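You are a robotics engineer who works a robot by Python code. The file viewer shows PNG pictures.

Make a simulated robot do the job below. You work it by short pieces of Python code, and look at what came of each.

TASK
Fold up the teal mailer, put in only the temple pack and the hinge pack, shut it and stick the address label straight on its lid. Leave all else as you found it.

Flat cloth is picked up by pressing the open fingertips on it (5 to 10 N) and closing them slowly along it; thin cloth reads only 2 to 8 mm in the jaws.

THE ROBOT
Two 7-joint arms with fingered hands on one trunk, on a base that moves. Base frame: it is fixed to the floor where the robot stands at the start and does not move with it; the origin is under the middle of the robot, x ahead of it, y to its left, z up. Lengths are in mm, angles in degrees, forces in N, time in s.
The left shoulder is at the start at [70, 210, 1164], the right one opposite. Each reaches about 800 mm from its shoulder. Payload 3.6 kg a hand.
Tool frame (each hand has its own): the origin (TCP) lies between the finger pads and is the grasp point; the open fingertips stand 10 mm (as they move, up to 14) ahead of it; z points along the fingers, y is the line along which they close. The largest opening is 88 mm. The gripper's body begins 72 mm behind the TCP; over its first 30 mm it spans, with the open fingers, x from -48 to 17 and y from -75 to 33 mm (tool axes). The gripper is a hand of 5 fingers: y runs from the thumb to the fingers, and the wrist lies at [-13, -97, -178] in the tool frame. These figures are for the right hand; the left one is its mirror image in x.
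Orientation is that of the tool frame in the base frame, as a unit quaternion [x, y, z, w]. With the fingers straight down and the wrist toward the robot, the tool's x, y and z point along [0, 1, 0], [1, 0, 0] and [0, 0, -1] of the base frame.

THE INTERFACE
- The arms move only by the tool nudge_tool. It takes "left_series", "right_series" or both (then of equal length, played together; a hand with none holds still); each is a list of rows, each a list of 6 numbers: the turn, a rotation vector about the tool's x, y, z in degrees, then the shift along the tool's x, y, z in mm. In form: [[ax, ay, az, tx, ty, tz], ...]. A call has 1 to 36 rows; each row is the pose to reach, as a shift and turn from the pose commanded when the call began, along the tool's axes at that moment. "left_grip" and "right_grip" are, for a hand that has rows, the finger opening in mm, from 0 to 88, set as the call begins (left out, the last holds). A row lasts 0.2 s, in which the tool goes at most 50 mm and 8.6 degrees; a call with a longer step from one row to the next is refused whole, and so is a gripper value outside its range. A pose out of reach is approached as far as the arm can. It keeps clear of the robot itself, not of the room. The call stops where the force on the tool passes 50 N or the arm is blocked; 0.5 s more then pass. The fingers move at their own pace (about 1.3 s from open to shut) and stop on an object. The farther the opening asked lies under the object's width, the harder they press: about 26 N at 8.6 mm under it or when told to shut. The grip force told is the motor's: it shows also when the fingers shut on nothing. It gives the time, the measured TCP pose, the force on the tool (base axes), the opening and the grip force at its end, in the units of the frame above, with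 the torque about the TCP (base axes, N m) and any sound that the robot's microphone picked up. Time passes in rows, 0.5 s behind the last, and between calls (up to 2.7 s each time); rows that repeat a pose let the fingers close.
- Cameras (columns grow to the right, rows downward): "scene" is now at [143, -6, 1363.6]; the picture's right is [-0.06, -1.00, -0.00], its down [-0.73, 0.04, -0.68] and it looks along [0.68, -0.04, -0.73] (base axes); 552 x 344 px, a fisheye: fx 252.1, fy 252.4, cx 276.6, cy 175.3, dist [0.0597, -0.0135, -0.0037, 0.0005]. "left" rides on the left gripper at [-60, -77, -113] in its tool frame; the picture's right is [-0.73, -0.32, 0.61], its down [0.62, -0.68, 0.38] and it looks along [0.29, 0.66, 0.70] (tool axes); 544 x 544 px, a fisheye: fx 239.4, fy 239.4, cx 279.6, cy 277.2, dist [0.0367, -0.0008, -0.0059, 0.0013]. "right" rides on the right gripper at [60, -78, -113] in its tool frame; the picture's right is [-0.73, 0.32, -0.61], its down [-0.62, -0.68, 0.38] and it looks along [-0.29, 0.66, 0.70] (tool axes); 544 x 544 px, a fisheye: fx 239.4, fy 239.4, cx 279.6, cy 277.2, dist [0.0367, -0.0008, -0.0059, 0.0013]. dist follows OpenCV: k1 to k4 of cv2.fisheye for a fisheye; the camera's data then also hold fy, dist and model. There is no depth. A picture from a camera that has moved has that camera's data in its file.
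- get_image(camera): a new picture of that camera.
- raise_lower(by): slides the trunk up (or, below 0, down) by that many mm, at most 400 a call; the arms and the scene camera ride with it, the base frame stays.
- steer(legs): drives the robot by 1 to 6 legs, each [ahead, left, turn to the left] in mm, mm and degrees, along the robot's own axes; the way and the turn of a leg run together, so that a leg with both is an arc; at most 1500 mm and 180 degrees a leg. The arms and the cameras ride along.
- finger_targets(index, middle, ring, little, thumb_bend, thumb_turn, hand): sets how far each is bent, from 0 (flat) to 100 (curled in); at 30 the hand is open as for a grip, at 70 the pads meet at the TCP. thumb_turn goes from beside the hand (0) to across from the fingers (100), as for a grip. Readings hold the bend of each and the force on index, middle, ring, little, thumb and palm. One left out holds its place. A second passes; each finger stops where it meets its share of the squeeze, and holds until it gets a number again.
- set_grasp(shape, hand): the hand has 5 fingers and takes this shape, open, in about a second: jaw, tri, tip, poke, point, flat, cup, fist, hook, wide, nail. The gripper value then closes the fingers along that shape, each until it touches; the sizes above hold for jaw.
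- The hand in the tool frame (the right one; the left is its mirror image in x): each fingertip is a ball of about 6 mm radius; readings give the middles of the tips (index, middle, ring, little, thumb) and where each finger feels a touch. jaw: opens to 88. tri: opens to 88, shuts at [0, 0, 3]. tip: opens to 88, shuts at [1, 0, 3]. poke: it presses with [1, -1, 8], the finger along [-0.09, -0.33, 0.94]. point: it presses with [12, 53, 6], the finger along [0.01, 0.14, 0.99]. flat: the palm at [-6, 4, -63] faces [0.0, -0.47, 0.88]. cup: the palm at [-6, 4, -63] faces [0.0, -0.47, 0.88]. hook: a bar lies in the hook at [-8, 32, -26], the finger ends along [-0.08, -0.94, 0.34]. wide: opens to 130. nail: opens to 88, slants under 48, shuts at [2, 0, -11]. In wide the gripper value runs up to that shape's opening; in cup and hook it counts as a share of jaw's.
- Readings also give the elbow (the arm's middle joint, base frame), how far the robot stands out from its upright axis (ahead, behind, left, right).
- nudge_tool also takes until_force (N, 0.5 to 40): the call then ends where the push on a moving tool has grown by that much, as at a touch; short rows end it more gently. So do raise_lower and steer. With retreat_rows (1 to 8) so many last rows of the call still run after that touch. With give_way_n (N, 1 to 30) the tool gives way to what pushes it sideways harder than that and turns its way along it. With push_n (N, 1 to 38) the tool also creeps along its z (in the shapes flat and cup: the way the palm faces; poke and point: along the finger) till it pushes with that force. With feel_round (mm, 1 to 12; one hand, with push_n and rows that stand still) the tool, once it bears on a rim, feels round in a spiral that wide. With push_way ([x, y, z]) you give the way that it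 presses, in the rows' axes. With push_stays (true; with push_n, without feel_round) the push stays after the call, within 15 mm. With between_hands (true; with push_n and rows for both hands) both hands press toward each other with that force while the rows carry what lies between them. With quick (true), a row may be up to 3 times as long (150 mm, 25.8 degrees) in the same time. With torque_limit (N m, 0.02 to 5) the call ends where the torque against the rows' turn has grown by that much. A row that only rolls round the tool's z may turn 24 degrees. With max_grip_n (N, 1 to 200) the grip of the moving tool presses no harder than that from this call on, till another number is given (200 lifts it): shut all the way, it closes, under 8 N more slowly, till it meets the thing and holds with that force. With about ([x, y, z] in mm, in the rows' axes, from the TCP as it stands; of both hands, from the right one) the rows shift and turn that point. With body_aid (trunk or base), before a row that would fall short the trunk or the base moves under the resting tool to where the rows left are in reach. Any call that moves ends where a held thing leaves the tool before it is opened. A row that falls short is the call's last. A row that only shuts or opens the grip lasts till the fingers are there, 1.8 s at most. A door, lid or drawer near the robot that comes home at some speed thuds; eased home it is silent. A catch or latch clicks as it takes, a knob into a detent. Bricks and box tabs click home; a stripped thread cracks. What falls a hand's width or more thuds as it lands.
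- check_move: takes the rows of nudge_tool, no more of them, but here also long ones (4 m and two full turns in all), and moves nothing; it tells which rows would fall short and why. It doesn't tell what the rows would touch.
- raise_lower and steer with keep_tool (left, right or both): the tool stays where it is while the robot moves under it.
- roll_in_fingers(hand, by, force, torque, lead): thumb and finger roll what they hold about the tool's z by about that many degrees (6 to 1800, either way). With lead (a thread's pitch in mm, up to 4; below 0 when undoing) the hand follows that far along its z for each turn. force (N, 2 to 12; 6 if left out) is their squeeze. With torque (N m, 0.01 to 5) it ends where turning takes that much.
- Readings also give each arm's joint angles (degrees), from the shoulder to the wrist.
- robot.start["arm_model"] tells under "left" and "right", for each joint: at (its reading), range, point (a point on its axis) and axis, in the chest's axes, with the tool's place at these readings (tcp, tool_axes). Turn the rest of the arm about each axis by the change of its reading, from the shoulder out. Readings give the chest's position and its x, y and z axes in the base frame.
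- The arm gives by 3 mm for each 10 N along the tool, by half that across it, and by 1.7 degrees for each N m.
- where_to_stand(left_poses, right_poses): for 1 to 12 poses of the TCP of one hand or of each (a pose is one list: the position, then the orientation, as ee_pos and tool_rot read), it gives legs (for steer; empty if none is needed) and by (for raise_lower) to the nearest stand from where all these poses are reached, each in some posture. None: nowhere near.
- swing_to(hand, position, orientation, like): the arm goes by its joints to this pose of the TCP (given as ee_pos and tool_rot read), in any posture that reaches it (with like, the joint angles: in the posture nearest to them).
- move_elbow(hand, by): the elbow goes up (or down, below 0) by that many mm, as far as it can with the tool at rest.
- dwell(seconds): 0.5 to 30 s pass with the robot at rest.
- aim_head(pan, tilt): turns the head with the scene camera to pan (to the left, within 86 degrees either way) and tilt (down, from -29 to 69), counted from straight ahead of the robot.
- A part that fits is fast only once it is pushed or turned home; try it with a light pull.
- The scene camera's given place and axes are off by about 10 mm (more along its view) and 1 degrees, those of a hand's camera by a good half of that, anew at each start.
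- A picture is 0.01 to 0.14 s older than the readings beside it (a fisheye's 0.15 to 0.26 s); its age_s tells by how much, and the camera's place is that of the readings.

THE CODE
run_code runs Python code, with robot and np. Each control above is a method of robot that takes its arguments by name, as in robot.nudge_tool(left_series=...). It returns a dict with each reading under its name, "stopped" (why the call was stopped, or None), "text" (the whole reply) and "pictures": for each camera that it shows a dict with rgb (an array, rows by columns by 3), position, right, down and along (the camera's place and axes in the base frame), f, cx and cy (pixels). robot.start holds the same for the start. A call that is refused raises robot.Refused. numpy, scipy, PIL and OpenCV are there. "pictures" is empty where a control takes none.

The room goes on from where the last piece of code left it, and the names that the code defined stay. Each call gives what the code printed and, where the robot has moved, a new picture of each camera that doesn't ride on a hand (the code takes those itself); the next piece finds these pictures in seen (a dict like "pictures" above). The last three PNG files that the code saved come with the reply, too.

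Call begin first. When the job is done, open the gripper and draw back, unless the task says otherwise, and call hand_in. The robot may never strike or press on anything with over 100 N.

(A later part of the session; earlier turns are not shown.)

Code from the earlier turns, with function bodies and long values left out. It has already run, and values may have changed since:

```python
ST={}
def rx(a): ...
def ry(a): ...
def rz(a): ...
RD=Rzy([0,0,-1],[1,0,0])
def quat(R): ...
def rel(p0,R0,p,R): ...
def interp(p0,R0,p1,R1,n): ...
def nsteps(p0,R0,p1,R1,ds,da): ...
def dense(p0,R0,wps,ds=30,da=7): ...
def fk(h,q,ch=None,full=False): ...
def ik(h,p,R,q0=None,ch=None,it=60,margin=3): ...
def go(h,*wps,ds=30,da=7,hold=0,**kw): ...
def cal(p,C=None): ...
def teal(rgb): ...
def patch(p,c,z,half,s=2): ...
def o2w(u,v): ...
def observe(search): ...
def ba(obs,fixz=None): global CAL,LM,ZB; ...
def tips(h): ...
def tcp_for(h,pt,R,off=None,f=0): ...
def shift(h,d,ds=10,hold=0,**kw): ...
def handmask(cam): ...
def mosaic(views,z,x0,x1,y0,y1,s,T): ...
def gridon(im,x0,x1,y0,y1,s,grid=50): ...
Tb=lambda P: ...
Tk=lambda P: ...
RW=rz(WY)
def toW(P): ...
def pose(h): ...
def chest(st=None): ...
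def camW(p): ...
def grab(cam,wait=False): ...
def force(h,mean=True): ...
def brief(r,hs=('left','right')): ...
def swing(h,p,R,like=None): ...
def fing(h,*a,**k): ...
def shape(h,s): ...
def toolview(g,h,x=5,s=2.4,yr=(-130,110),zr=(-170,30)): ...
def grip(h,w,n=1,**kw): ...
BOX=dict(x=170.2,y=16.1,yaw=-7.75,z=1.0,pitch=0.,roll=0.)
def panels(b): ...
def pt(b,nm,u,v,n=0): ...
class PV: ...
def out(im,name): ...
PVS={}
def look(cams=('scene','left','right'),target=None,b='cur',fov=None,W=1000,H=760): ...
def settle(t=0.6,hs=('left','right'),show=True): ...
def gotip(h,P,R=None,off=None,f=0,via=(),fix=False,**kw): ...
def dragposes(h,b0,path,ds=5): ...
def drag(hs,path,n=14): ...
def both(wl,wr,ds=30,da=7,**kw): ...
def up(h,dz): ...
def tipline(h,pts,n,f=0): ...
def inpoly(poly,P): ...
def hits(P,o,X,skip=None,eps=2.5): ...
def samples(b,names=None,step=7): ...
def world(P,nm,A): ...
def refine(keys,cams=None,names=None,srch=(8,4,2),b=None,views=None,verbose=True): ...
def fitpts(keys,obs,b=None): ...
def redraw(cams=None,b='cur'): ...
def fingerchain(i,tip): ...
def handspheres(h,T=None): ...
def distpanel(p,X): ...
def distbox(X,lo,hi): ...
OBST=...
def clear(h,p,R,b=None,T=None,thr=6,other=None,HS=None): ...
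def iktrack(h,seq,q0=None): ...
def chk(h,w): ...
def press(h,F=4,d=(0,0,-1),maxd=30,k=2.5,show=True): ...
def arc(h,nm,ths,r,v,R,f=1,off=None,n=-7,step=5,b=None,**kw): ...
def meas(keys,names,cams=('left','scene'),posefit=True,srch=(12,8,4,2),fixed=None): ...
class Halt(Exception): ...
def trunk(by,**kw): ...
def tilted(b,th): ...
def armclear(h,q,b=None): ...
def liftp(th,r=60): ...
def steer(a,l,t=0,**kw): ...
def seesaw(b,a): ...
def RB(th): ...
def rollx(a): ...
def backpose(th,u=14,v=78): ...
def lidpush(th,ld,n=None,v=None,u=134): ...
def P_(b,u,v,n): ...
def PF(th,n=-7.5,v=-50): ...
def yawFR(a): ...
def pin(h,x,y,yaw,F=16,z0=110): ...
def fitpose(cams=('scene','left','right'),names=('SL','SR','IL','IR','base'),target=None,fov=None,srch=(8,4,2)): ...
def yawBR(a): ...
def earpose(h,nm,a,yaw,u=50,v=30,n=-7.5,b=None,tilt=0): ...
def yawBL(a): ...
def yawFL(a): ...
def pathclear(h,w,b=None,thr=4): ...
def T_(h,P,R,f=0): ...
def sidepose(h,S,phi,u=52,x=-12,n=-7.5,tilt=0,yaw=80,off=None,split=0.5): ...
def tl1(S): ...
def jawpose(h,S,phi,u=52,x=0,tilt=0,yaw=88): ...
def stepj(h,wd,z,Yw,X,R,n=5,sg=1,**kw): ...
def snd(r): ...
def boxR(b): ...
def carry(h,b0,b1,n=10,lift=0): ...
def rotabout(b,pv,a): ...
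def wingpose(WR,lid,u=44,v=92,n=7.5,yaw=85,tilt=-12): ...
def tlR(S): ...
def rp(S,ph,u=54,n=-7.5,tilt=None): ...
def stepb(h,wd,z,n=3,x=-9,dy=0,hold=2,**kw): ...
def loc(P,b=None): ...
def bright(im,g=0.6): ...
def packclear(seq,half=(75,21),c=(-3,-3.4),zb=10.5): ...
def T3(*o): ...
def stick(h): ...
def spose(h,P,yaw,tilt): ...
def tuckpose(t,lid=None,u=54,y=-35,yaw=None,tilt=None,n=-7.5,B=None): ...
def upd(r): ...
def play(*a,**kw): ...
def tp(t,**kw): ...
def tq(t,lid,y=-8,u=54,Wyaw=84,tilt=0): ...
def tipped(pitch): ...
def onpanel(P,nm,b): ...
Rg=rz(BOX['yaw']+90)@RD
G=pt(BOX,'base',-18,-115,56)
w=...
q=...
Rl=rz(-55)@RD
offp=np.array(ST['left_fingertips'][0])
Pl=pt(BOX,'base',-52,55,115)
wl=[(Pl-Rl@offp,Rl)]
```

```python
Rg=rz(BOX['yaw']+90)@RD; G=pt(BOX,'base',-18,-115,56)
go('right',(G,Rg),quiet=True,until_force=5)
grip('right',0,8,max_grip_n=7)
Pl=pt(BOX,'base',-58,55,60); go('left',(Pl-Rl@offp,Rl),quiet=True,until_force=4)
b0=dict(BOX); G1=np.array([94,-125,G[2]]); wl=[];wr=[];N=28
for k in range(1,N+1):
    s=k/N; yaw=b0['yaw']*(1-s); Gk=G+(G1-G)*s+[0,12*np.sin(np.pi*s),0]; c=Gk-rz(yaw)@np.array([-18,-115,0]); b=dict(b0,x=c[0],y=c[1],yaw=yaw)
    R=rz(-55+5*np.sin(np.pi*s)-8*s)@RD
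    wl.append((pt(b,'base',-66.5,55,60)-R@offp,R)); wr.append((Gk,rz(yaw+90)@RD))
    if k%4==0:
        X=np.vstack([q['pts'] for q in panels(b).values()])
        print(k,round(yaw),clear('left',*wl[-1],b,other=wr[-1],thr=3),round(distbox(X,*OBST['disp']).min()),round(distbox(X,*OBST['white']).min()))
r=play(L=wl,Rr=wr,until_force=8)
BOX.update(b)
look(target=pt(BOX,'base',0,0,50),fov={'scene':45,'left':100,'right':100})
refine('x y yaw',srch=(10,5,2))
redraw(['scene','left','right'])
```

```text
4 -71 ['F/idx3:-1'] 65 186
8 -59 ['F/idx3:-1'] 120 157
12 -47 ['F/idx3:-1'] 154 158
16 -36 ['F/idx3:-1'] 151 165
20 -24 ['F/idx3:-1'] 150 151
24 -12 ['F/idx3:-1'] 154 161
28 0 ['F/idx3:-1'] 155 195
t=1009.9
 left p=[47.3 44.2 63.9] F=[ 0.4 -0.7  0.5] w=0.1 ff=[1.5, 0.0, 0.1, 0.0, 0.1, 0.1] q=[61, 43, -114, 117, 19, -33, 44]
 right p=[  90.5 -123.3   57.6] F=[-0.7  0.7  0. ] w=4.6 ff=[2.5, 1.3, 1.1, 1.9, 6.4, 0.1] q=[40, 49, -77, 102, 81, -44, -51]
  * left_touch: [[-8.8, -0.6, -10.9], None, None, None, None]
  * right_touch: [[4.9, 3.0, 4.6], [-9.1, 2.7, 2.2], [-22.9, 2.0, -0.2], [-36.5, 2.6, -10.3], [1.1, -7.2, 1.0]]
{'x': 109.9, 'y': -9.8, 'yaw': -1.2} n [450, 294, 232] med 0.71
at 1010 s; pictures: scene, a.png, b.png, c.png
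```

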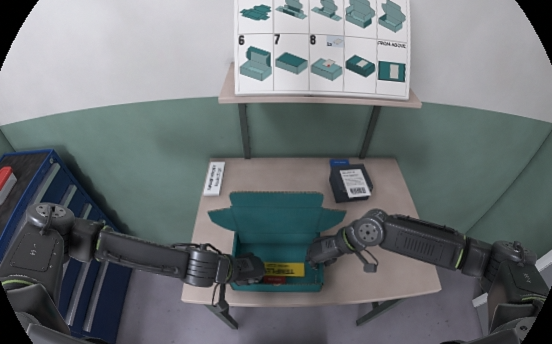

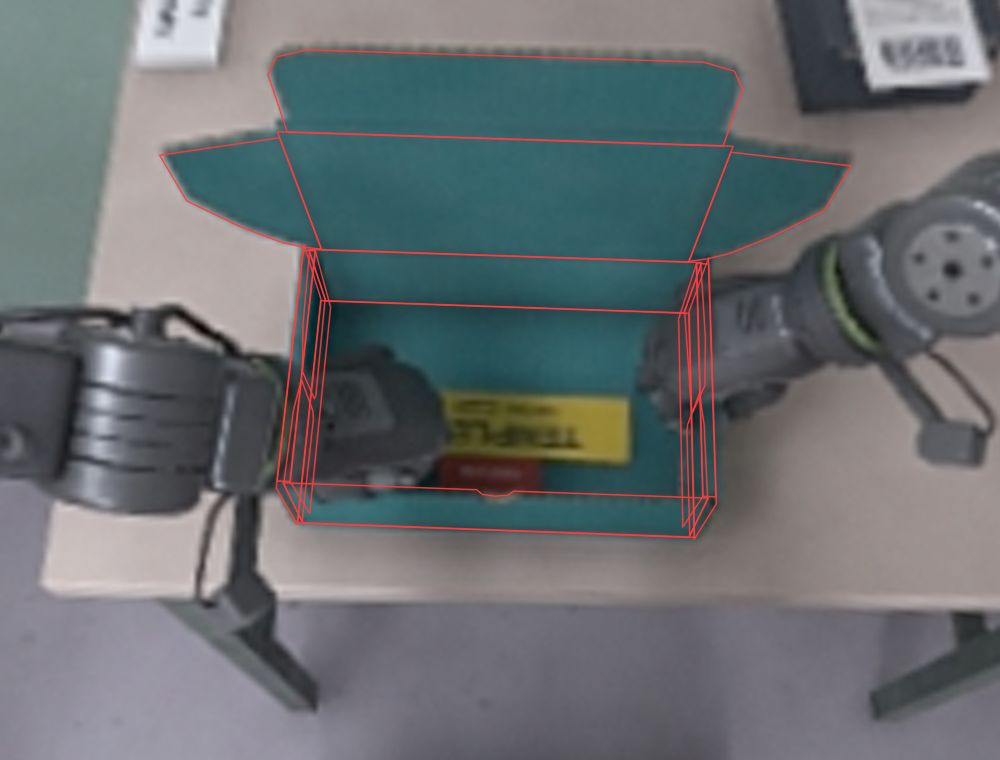

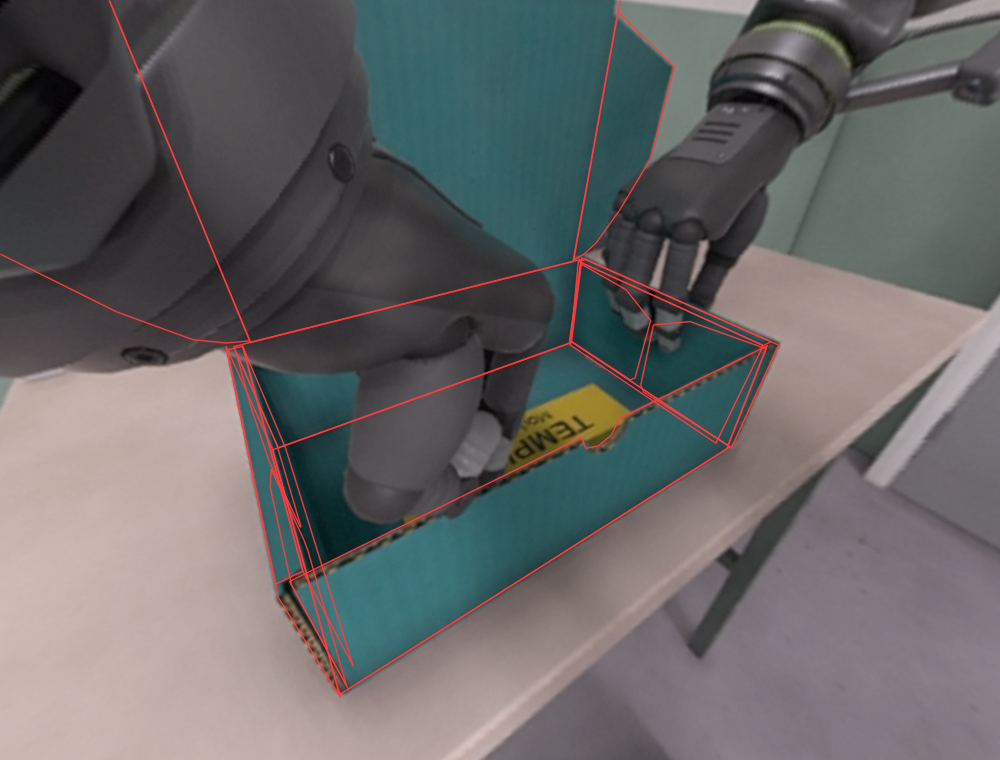

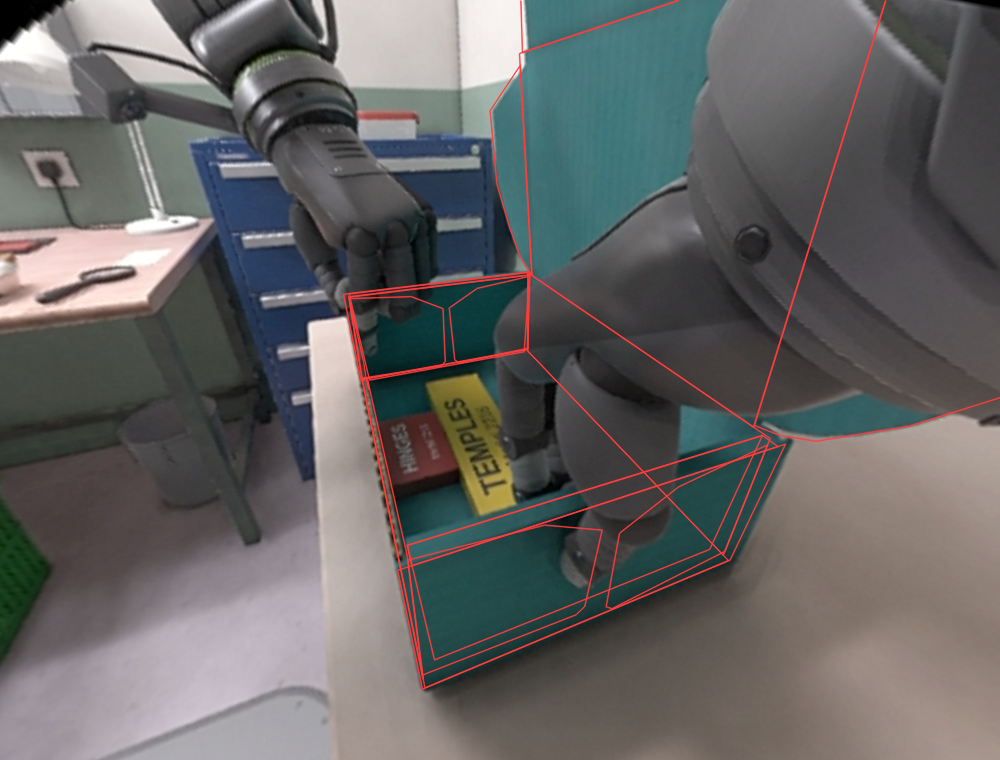

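```python
v=PVS['right']
print('hinge',[np.round(loc(v.onz(*uv,14.5)),1)[:2].tolist() for uv in((382,420),(432,411),(457,467),(396,482))])
print('temple',[np.round(loc(v.onz(*uv,13.5)),1)[:2].tolist() for uv in((426,381),(477,374),(478,513))])
offp=np.array([-2.5,0,3.])
Rl=rz(BOX['yaw']-86)@RD
p,R=pose('left')
w=[(p+[12,0,0],R),(p+[20,-20,15],rz(-75)@RD),(pt(BOX,'base',-44,0,60)-Rl@offp,Rl),(pt(BOX,'base',-44,0,27)-Rl@offp,Rl)]
print([clear('left',*x,other=pose('right')) for x in w])
go('left',*w,quiet=True)
press('left',3,maxd=14)
r=shift('left',rz(BOX['yaw'])@np.array([24,0,0]),ds=3,until_force=6)
go('left',up('left',25),quiet=True,hold=1)
look(cams=('right','left'),target=pt(BOX,'base',-20,0,20),fov=80)
```

```text
hinge [[-66.7, 36.6], [-33.8, 34.6], [-33.1, -23.7], [-67.2, -23.0]]
temple [[-28.7, 75.9], [10.7, 71.8], [-32.3, -58.3]]
[[], [], [], ['F/th1:2']]
left pressing 3.4 tip [65.01 -6.73 21.21] [2.1, 0.0, 0.0, 0.0, 0.0, 0.0]
t=1018.6
 left p=[90.6 -7.5 24.4] F=[-0.5  0.8  3.2] w=0.1 ff=[3.0, 0.0, 0.1, 0.1, 0.0, 0.1] q=[79, 16, -138, 92, 48, -4, 24]
  * left_touch: [[-4.2, 5.9, 10.4], None, None, None, None]
  * right_touch: [[4.6, 2.7, 3.6], [-8.6, 2.2, 3.8], None, [-36.1, 0.0, -10.5], [-0.9, -6.5, 1.5]]
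at 1019 s; pictures: scene, a.png, b.png
```

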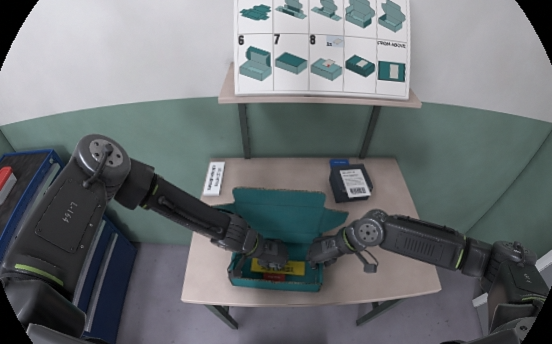

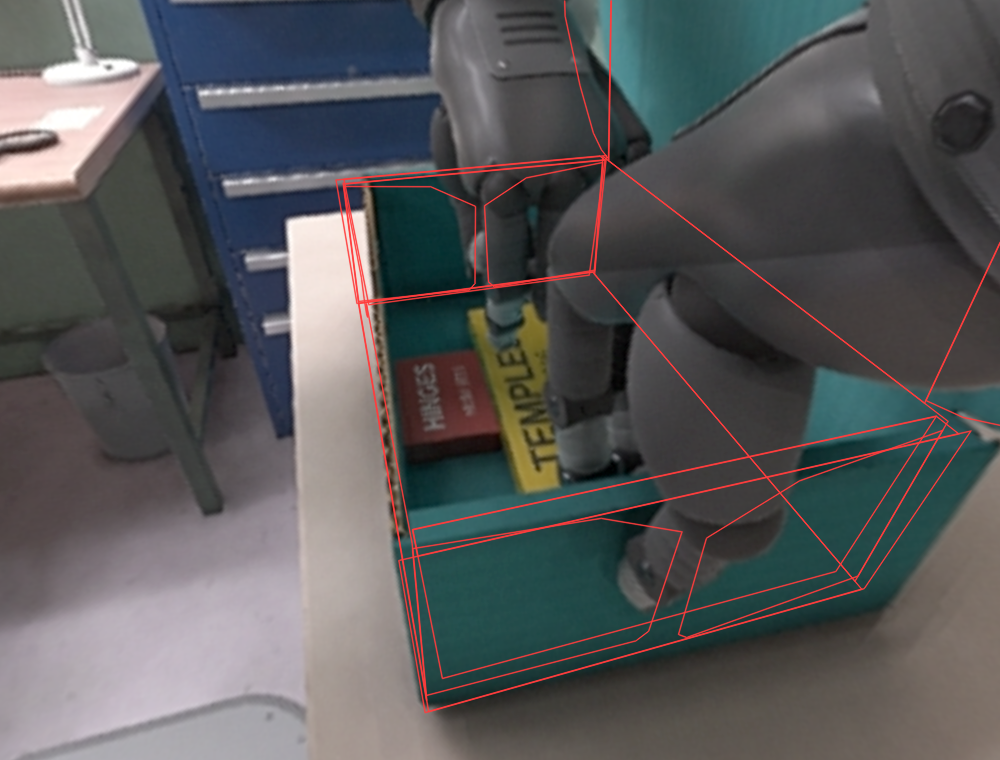

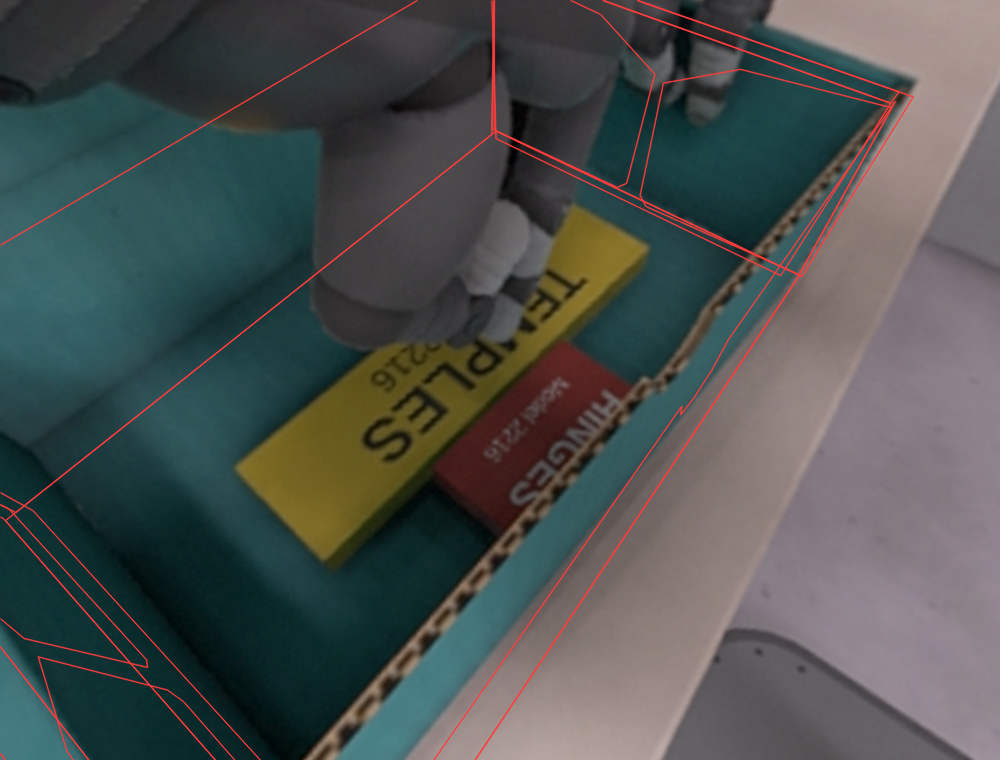

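```python
print(armclear('left',ST['left_joint angles']),toW(ST['left_elbow']))
go('left',(np.array([75,5,105.]),rz(-80)@RD),quiet=True,hold=1)
r=upd(robot.move_elbow(hand='left',by=60)); print(ST['left_joint angles'],toW(ST['left_elbow']),armclear('left',ST['left_joint angles']))
shape('left','tip'); grip('left',76,5); print(ST['left_fingertips'])
BOX.update(x=118,yaw=-5)
look(target=pt(BOX,'base',0,0,50),fov={'scene':45,'left':100,'right':100})
refine('x y yaw',srch=(10,5,2)); refine('x y yaw F B lid tuck WL WR',srch=(4,2))
redraw(['scene','left','right'])
```

```text
('tuck', 17) [ 72.62 276.39 449.8 ]
[94.9, 18.7, -144.1, 112.3, 2.2, -13.5, 83.6] [ 73.61 284.19 510.1 ] ('tuck', 44)
[[0.3, 39.2, 4.8], [7.3, -3.5, -40.0], [20.8, -5.9, -47.1], [30.8, -6.4, -51.8], [-0.1, -43.3, 2.7]]
{'x': 118.9, 'y': -13.8, 'yaw': -5.0} n [313, 302, 248] med 0.67
{'x': 118.9, 'y': -13.8, 'yaw': -5.1, 'F': 91.1, 'B': 93.6, 'lid': 1.0, 'tuck': -1.2, 'WL': -2.0, 'WR': -7.3} n [322, 314, 246] med 0.6
at 1025 s; pictures: scene, a.png, b.png, c.png
```

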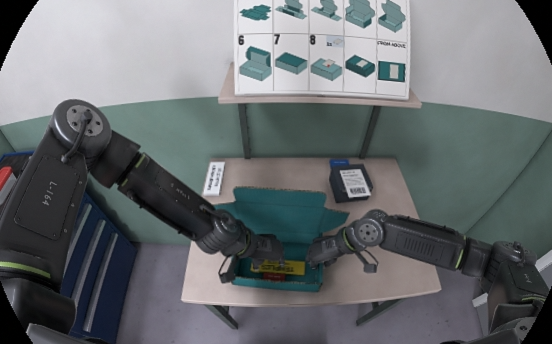

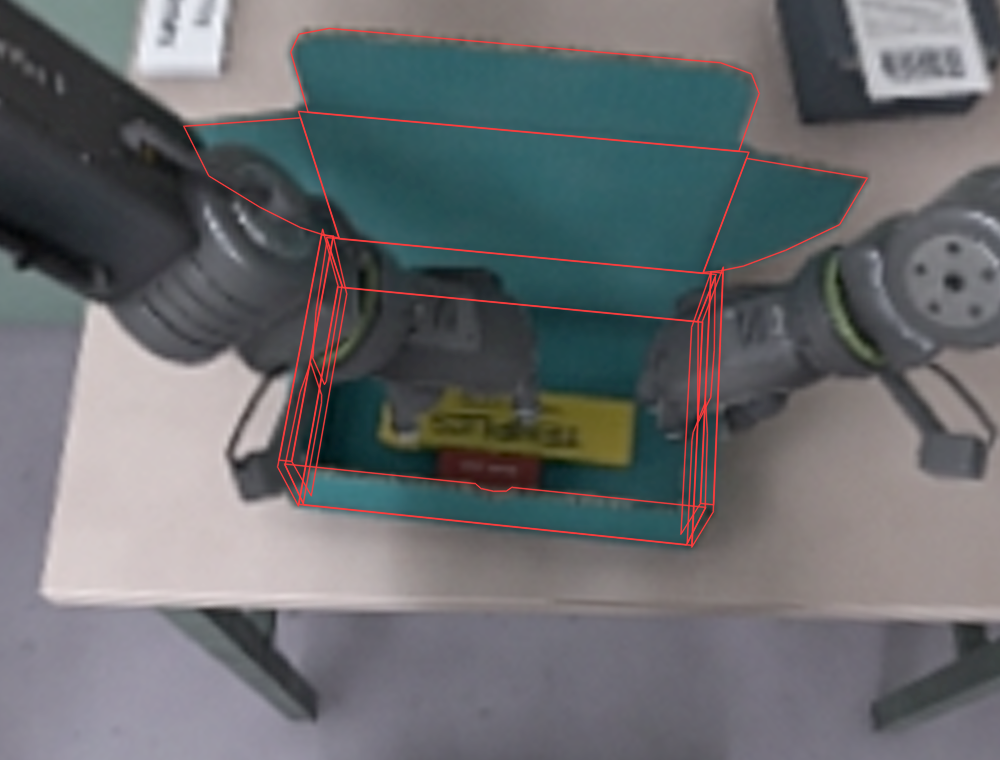

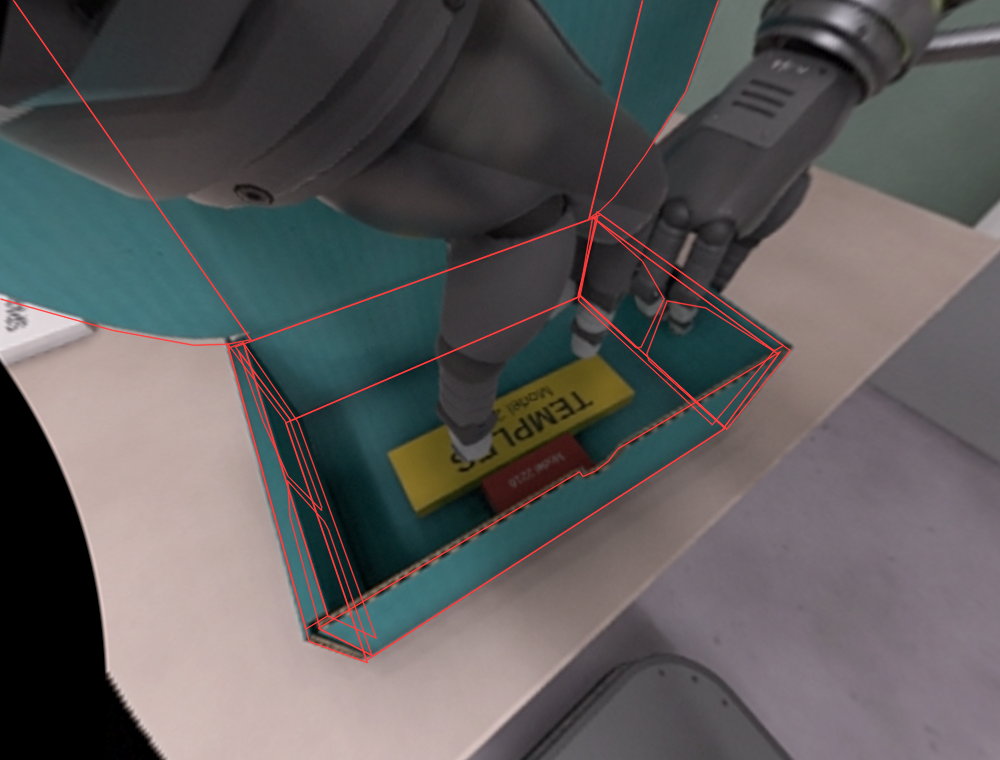

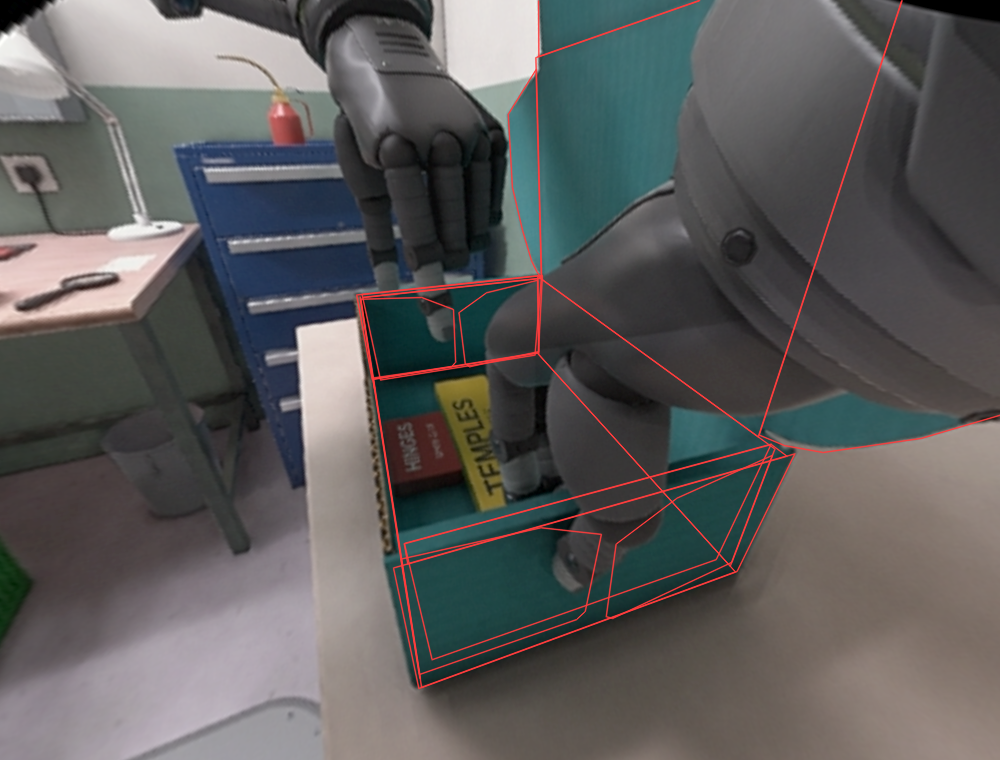

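```python
v=PVS['right']
print('hinge',[np.round(loc(v.onz(*uv,14.5)),1)[:2].tolist() for uv in((440,411),(463,472))])
Rl=rz(BOX['yaw']-90)@RD; ex=rz(BOX['yaw'])@np.array([1,0,0.])
w=[(pt(BOX,'base',-47,3,70),Rl),(pt(BOX,'base',-47,3,25),Rl)]
print([clear('left',*x,other=pose('right')) for x in w])
go('left',*w,quiet=True,until_force=4,hold=1)
print(np.round([loc(t) for t in tips('left')[[0,4]]]),armclear('left',ST['left_joint angles']))
r=go('left',(pt(BOX,'base',-47,3,13.5),Rl),ds=2,until_force=3)
grip('left',40,7,max_grip_n=6)
settle(hs=('left',))
p=pose('left')[0]
r=go('left',p+[0,0,1.5]+3*ex,p+[0,0,1.5]+28*ex,ds=3,until_force=5)
grip('left',74,6)
go('left',up('left',60),quiet=True,hold=1)
look(cams=('right','left','scene'),target=pt(BOX,'base',-10,0,20),fov={'right':80,'left':80,'scene':35})
refine('x y yaw',srch=(6,3,2))
```

```text
hinge [[-33.6, 35.7], [-33.6, -26.8]]
[[], ['F/th1:4']]
[[-46. -37.  22.]
 [-47.  49.  26.]] ('lid', 42)
t=1030.2
 left p=[72.4 -6.2 13.7] F=[-0.2  0.4 -0.3] w=77.0 ff=[0.0, 0.1, 0.0, 0.0, 0.1, 0.1] q=[79, 14, -142, 91, -5, 1, 73]
  * right_touch: [[6.0, 3.2, 3.9], [-8.8, 1.7, 4.2], None, [-35.5, 0.4, -9.9], [-0.4, -7.2, 2.6]]
t=1032.9
 left p=[72.5 -6.1 13.6] Fm=[ 0.2 -0.2 -0.4] w=55.9 ff=[5.3, 0.1, 0.0, 0.1, 5.3, 0.0] q=[79, 14, -142, 91, -5, 1, 73]
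  * left_touch: [[0.0, 33.8, 3.1], None, None, None, [0.4, -26.1, 1.9]]
  * right_touch: [[5.7, 3.0, 2.9], [-8.8, 1.8, 4.2], None, [-35.2, 0.6, -10.1], [-0.4, -7.1, 2.5]]
t=1035.6
 left p=[99.4 -8.3 15.7] F=[ 0.1 -0.4 -0.5] w=55.7 ff=[5.4, 0.0, 0.0, 0.1, 5.4, 0.0] q=[80, 12, -142, 86, -4, 6, 74]
  * left_touch: [[-0.4, 33.5, 3.2], None, None, None, [0.4, -26.2, 2.1]]
  * right_touch: [[6.0, 2.6, 3.1], [-9.8, 2.2, 2.3], None, [-35.6, -1.4, -11.2], [0.1, -6.8, 3.3]]
{'x': 119.4, 'y': -13.5, 'yaw': -5.2} n [280, 257, 153] med 0.72
at 1039 s; pictures: scene, a.png, b.png, c.png
```

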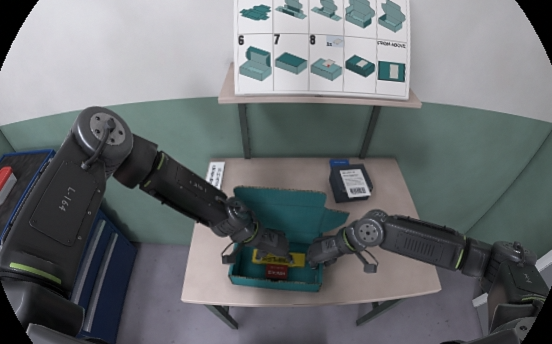

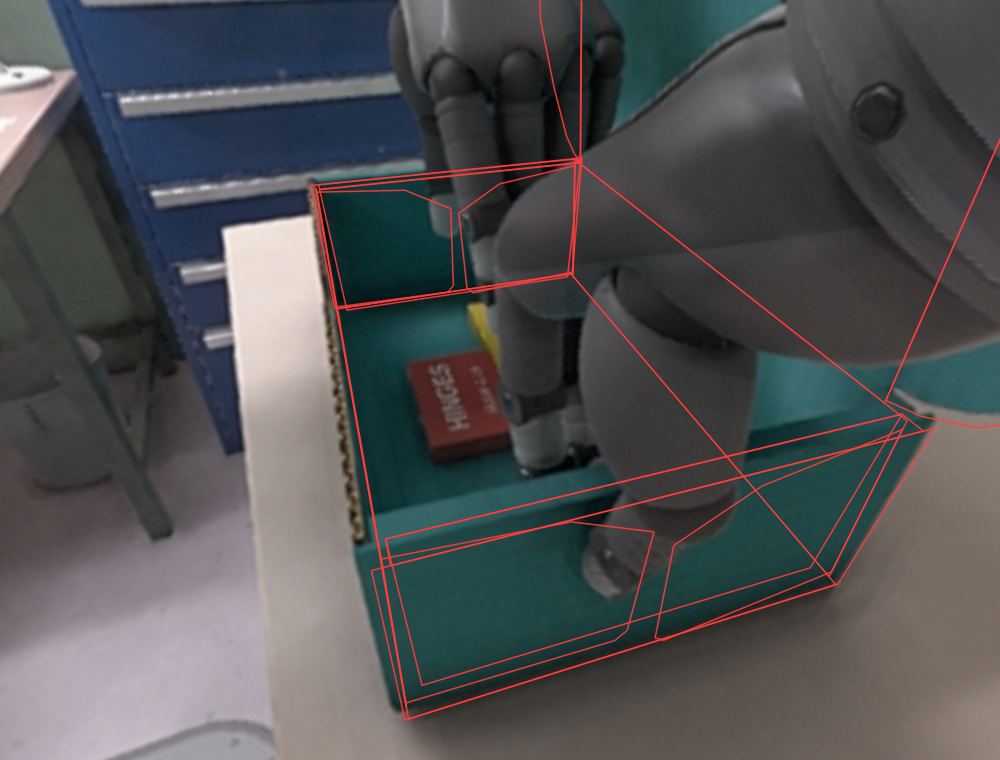

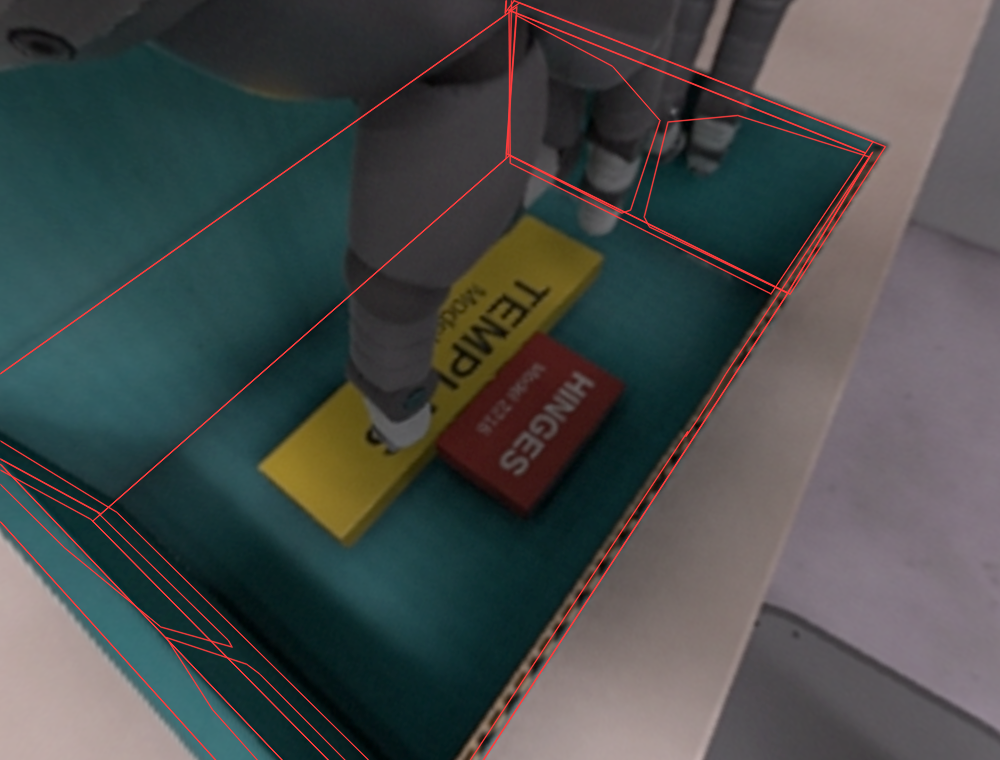

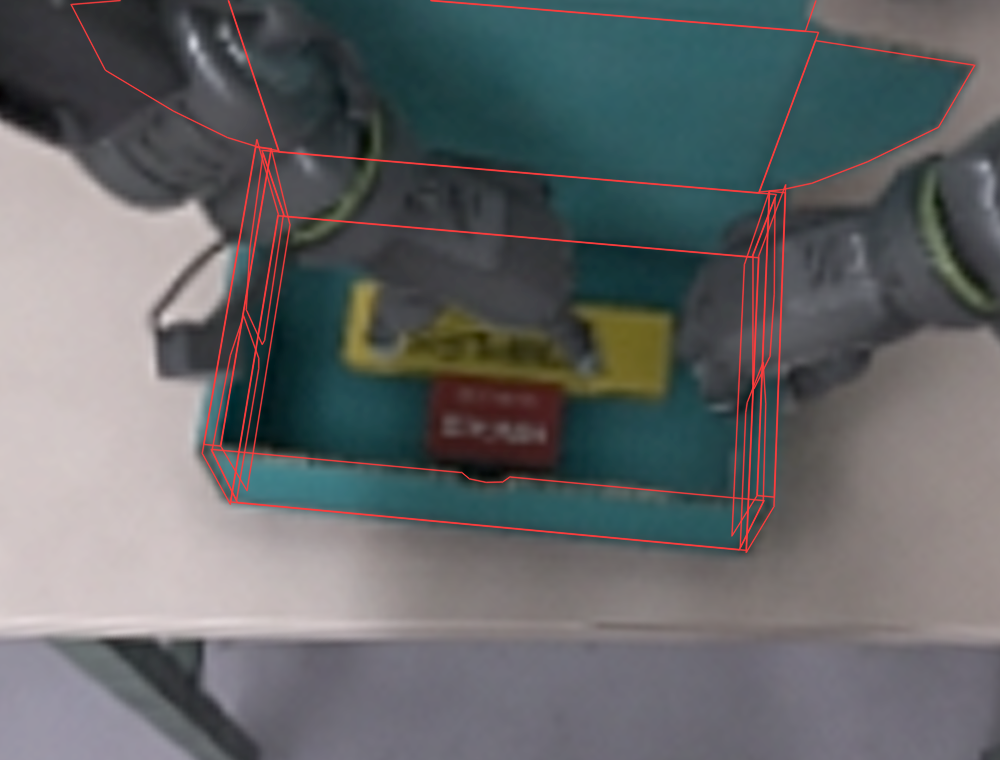

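```python
grip('right',34,5)
wl=[(np.array([80,0,120.]),rz(-85)@RD),(np.array([40,150,170.]),rz(-75)@RD),(np.array([20,260,190.]),rz(-70)@RD)]
wr=[up('right',60),(np.array([60,-200,170.]),rz(80)@RD),(np.array([40,-290,210.]),rz(75)@RD)]
pathclear('left',wl); pathclear('right',wr)
go('left',*wl); go('right',*wr)
print(toW(ST['left_elbow']),toW(ST['right_elbow']))
```

```text
left path: []  []
right path: []  []
t=1044.5
 left p=[ 22.4 260.1 187.3] F=[ 0.2  0.5 -1.2] w=73.1 ff=[0.0, 0.1, 0.0, 0.0, 0.0, 0.1] q=[109, 94, -141, 130, 96, -37, -47]
t=1047.5
 right p=[  37.5 -290.6  207.9] F=[0.1 0.8 0. ] w=30.9 ff=[0.0, 0.0, 0.1, 0.0, 0.1, 0.1] q=[39, 92, -66, 126, 108, -41, -59]
[-217.97  508.23  491.4 ] [-204.5  -524.76  507.3 ]
at 1048 s; pictures: scene
```

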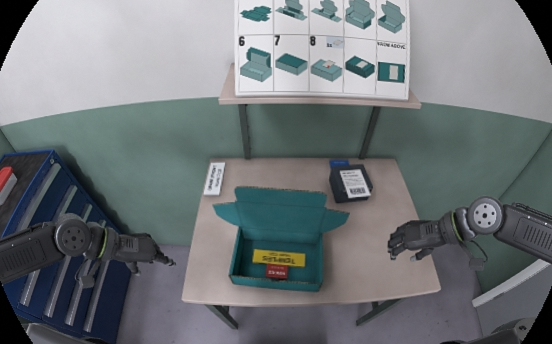

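```python
trunk(-60)
r=play(L=[pose('left')],Rr=[pose('right')],max_grip_n=200,quiet=True)
swing('left',[30,240,150.],rz(-72)@RD,like=[65,80,-92,120,105,-45,-55])
shape('left','poke')
shape('right','tip'); grip('right',36,6); TIP=np.array(ST['right_fingertips']); print(TIP)
look(target=pt(BOX,'base',30,0,110),fov={'scene':50,'left':90,'right':90})
refine('x y yaw',srch=(6,3,2)); refine('x y yaw F B lid tuck WL WR',srch=(4,2))
def fork(t,beta=19,u=34,y=-82,pitch=0,b=None,mid=None):
    b=dict(b or BOX,tuck=t); q=panels(b)['tuck']; be=np.radians(beta)
    yt=-q['u']*np.cos(be)+q['n']*np.sin(be); zt=q['v']; xt=np.cross(yt,zt)
    R=np.c_[xt,yt,zt]@ry(pitch)
    mid=(TIP[0]+TIP[4])/2 if mid is None else mid
    return (pt(b,'tuck',u,y,0)-R@mid,R),b
q=np.array([70,40,-85,80,125,-65,100.])
for t in (0,20,45,70,95):
    x,b=fork(t); q,e,ea=ik('right',*x,q0=q); print(t,np.round(x[0]),clear('right',*x,b,thr=8),np.round(q),round(e),round(ea),armclear('right',q,b))
```

```text
chest [-290.74   -8.26  454.4 ] None
t=1051.0
 left p=[ 29.7 239.6 149.4] F=[0.4 0.  0.2] w=73.1 ff=[0.0, 0.0, 0.0, 0.1, 0.0, 0.0] q=[107, 90, -136, 132, 95, -38, -42]
[[  0.1  24.2   2.7]
 [ -8.5  -2.9 -38.8]
 [-20.3  -5.8 -45.9]
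 [-30.9  -6.1 -52.5]
 [  0.4 -25.6   2.9]]
{'x': 118.8, 'y': -13.8, 'yaw': -5.5} n [559, 528, 510] med 0.47
{'x': 118.4, 'y': -13.6, 'yaw': -5.4, 'F': 92.6, 'B': 93.3, 'lid': 0.9, 'tuck': -0.5, 'WL': -2.6, 'WR': -6.5} n [563, 531, 514] med 0.45
0 [ 166. -103.  252.] ['lid/idx2:1', 'tuck/th3:1', 'tuck/idx3:1', 'tuck/mid3:5', 'WR/idx2:3'] [ 63.  60. -75. 107. 124. -56. 130.] 0 0 ('tuck', 126)
20 [ 155. -102.  249.] ['lid/idx2:1', 'tuck/th3:1', 'tuck/idx3:1', 'tuck/mid3:5', 'WR/idx2:1'] [ 56.  65. -70. 117. 108. -43. 126.] 0 0 ('tuck', 126)
45 [ 144. -101.  240.] ['lid/idx2:-1', 'tuck/th3:1', 'tuck/idx3:1', 'tuck/mid3:5', 'WR/idx1:-2'] [ 41.  68. -63. 125.  83. -27. 123.] 0 0 ('tuck', 126)
70 [ 137. -101.  227.] ['lid/idx2:-5', 'tuck/th3:1', 'tuck/idx3:1', 'tuck/mid3:5', 'WR/idx1:-5'] [ 10.  60. -37. 127.  61. -20. 109.] 0 0 ('WR', 125)
95 [ 136. -101.  212.] ['lid/idx2:-8', 'lid/mid1:3', 'tuck/th3:1', 'tuck/idx3:1', 'tuck/mid3:5', 'WR/idx2:-8', 'WR/palm:3', 'WR/mid2:3'] [  6.  58. -42. 121.  56.   2.  87.] 0 0 ('WR', 116)
at 1056 s; pictures: scene, a.png, b.png, c.png
```

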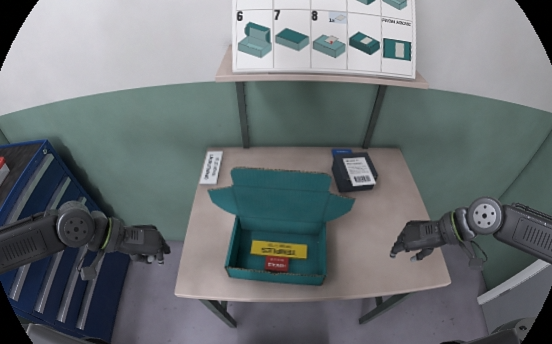

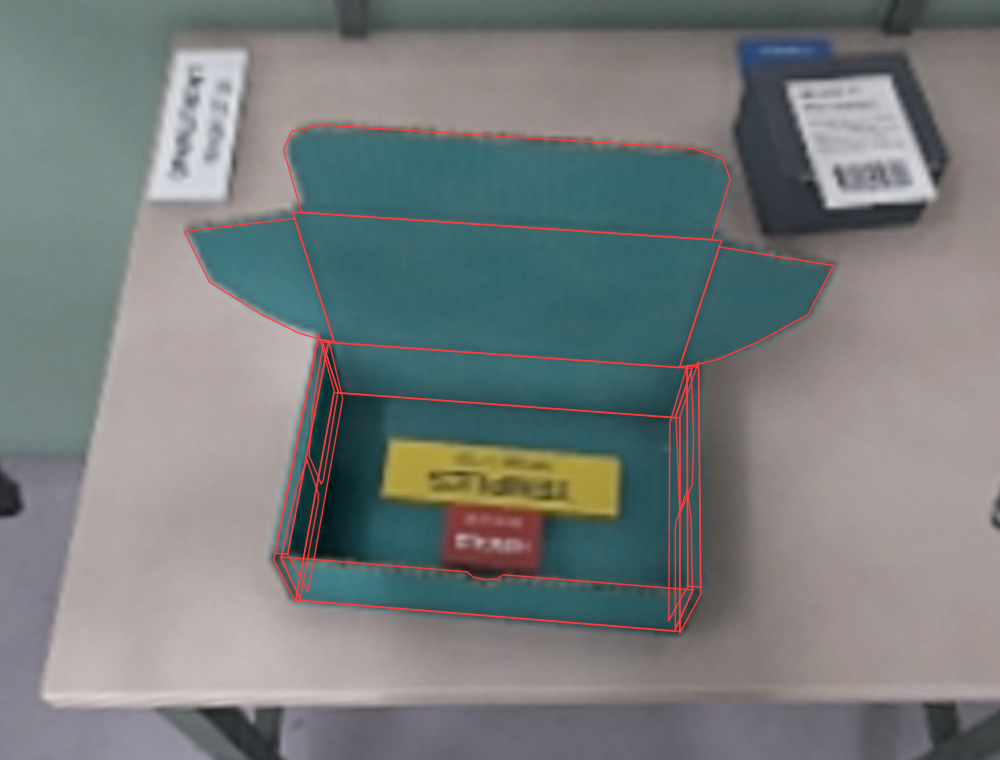

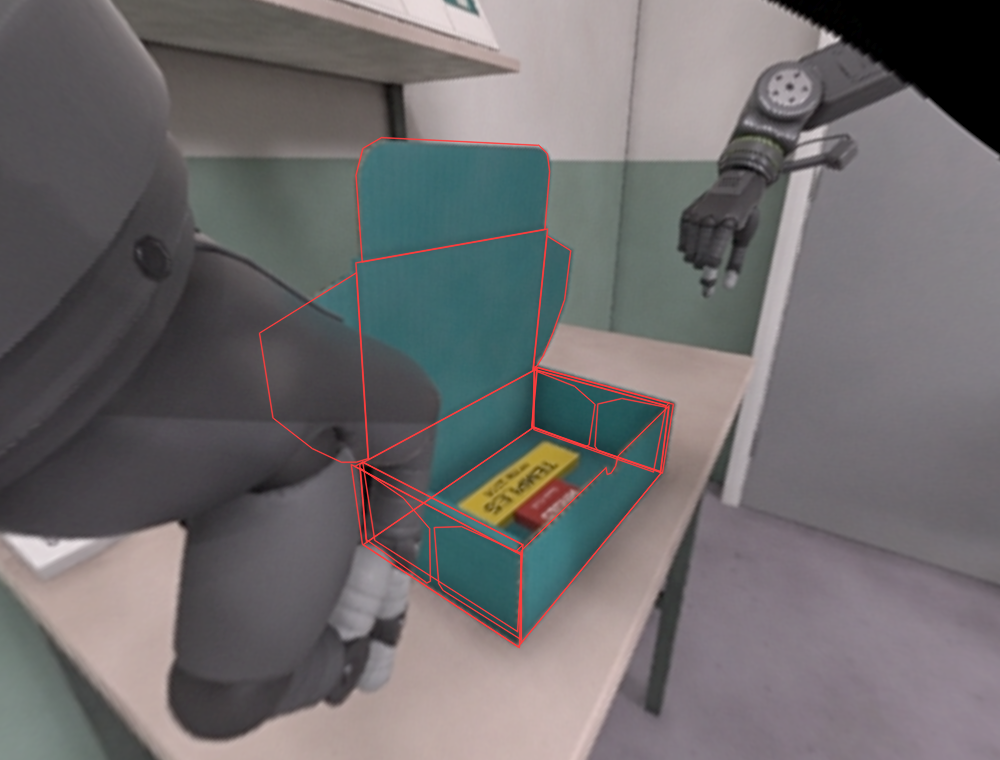

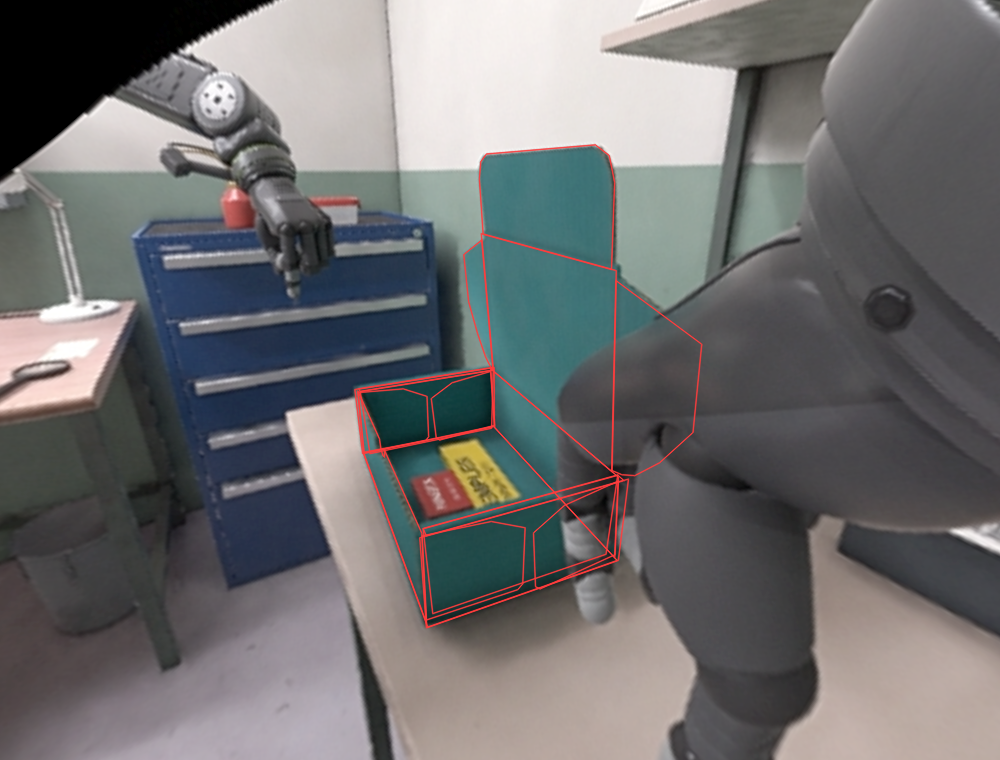

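```python
def fork(t,beta=18,u=36,y=-82,gam=None,b=None,mid=None):
    b=dict(b or BOX,tuck=t); q=panels(b)['tuck']; be=np.radians(beta)
    gam=np.interp(t,[0,95],[6,28]) if gam is None else gam
    yt=-q['u']*np.cos(be)+q['n']*np.sin(be); zt=q['v']; xt=np.cross(yt,zt)
    R=np.c_[xt,yt,zt]@rx(-gam)
    mid=(TIP[0]+TIP[4])/2 if mid is None else mid
    return (pt(b,'tuck',u,y,0)-R@mid,R),b
Rp=rz(BOX['yaw']-76)@RD; PP=pt(BOX,'base',-19,58,8); pinpose=(PP-Rp@np.array([-2.5,0,3.]),Rp)
q=np.array([70,40,-85,80,125,-65,100.])
for t in (0,20,45,70,95):
    x,b=fork(t); q,e,ea=ik('right',*x,q0=q); print(t,np.round(x[0]),clear('right',*x,b,thr=8,other=pinpose),np.round(q),round(e),round(ea),armclear('right',q,b),[np.round(onpanel(x[0]+x[1]@T,'tuck',b)).tolist() for T in TIP[[0,4]]])
print(clear('left',*pinpose,dict(BOX,tuck=97),thr=10))
p=pinpose[0]+[0,0,115]; q,e,ea=ik('left',p,Rp,q0=[75,45,-92,105,95,-48,-35]); print(np.round(q),e)
```

```text
0 [ 166. -103.  254.] ['lid/idx2:2', 'tuck/th3:0', 'tuck/idx2:1', 'tuck/mid3:4', 'WR/idx2:6'] [ 71.  59. -82. 107. 121. -57. 134.] 0 0 ('tuck', 125) [[13.0, -85.0, 8.0], [59.0, -79.0, -8.0]]
20 [ 154. -102.  251.] ['lid/idx2:3', 'tuck/th3:0', 'tuck/idx2:0', 'tuck/mid2:4', 'WR/idx2:6'] [ 69.  64. -81. 121.  97. -48. 141.] 0 0 ('tuck', 124) [[13.0, -87.0, 8.0], [59.0, -77.0, -8.0]]
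45 [ 142. -101.  242.] ['lid/idx2:4', 'tuck/th3:0', 'tuck/idx3:0', 'tuck/mid3:3', 'WR/idx2:7'] [ 29.  60. -43. 135.  55. -55. 147.] 0 0 ('tuck', 123) [[13.0, -89.0, 8.0], [59.0, -75.0, -8.0]]
70 [ 134. -100.  228.] ['lid/idx3:6', 'tuck/th3:-0', 'tuck/idx3:-0', 'tuck/mid2:2', 'WR/idx3:6'] [ -8.  31. -15. 141.  23. -58. 117.] 0 0 ('tuck', 122) [[14.0, -92.0, 7.0], [58.0, -72.0, -7.0]]
95 [ 133. -100.  212.] ['lid/idx3:5', 'tuck/idx3:-1', 'tuck/th3:-1', 'tuck/mid2:0', 'WR/idx3:6'] [-23.  16. -13. 133.   6. -25.  97.] 0 0 ('tuck', 122) [[15.0, -94.0, 7.0], [57.0, -70.0, -7.0]]
['base/idx3:1', 'tuck/wrist:3', 'table/idx3:3']
[ 62.  47. -85. 116.  75. -48. -15.] 2.678472814206254e-13
at 1056 s; pictures: none, as the robot has not moved
```

```python
steer(-45,0)
Rp=rz(BOX['yaw']-66)@RD; PP=pt(BOX,'base',-19,60,8); pinpose=(PP-Rp@np.array([-2.5,0,3.]),Rp)
p=pinpose[0]+[0,0,115]; q,e,ea=ik('left',p,Rp,q0=[70,45,-90,105,95,-48,-35])
r=upd(robot.swing_to(hand='left',position=Tb(np.array([20,200,150.])).tolist(),orientation=quat(RW@Rp),like=[65,65,-88,120,100,-45,-40])); brief(r,['left'])
pathclear('left',[(p,Rp)]); go('left',(p,Rp))
look(target=pt(BOX,'base',30,0,110),fov={'scene':50,'left':100,'right':90})
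refine('x y yaw',srch=(6,3,2))
v=PVS['scene']
```

```text
chest [-334.01   -8.65  453.2 ] [122.0, 279.6, -14.4] None
t=1059.2
 left p=[ 19.2 200.2 149.3] F=[-0.2  0.6  0.2] w=0.1 ff=[0.0, 0.0, 0.0, 0.0, 0.0, 0.0] q=[68, 80, -93, 129, 89, -40, -29]
left path: []  []
t=1061.2
 left p=[107.7  50.7 127.7] F=[-0.3 -0.4  0. ] w=0.1 ff=[0.0, 0.0, 0.1, 0.0, 0.0, 0.0] q=[70, 46, -92, 111, 73, -43, -5]
{'x': 117.4, 'y': -14.8, 'yaw': -4.8} n [474, 435, 433] med 0.59
at 1061 s; pictures: scene, a.png, b.png, c.png
```

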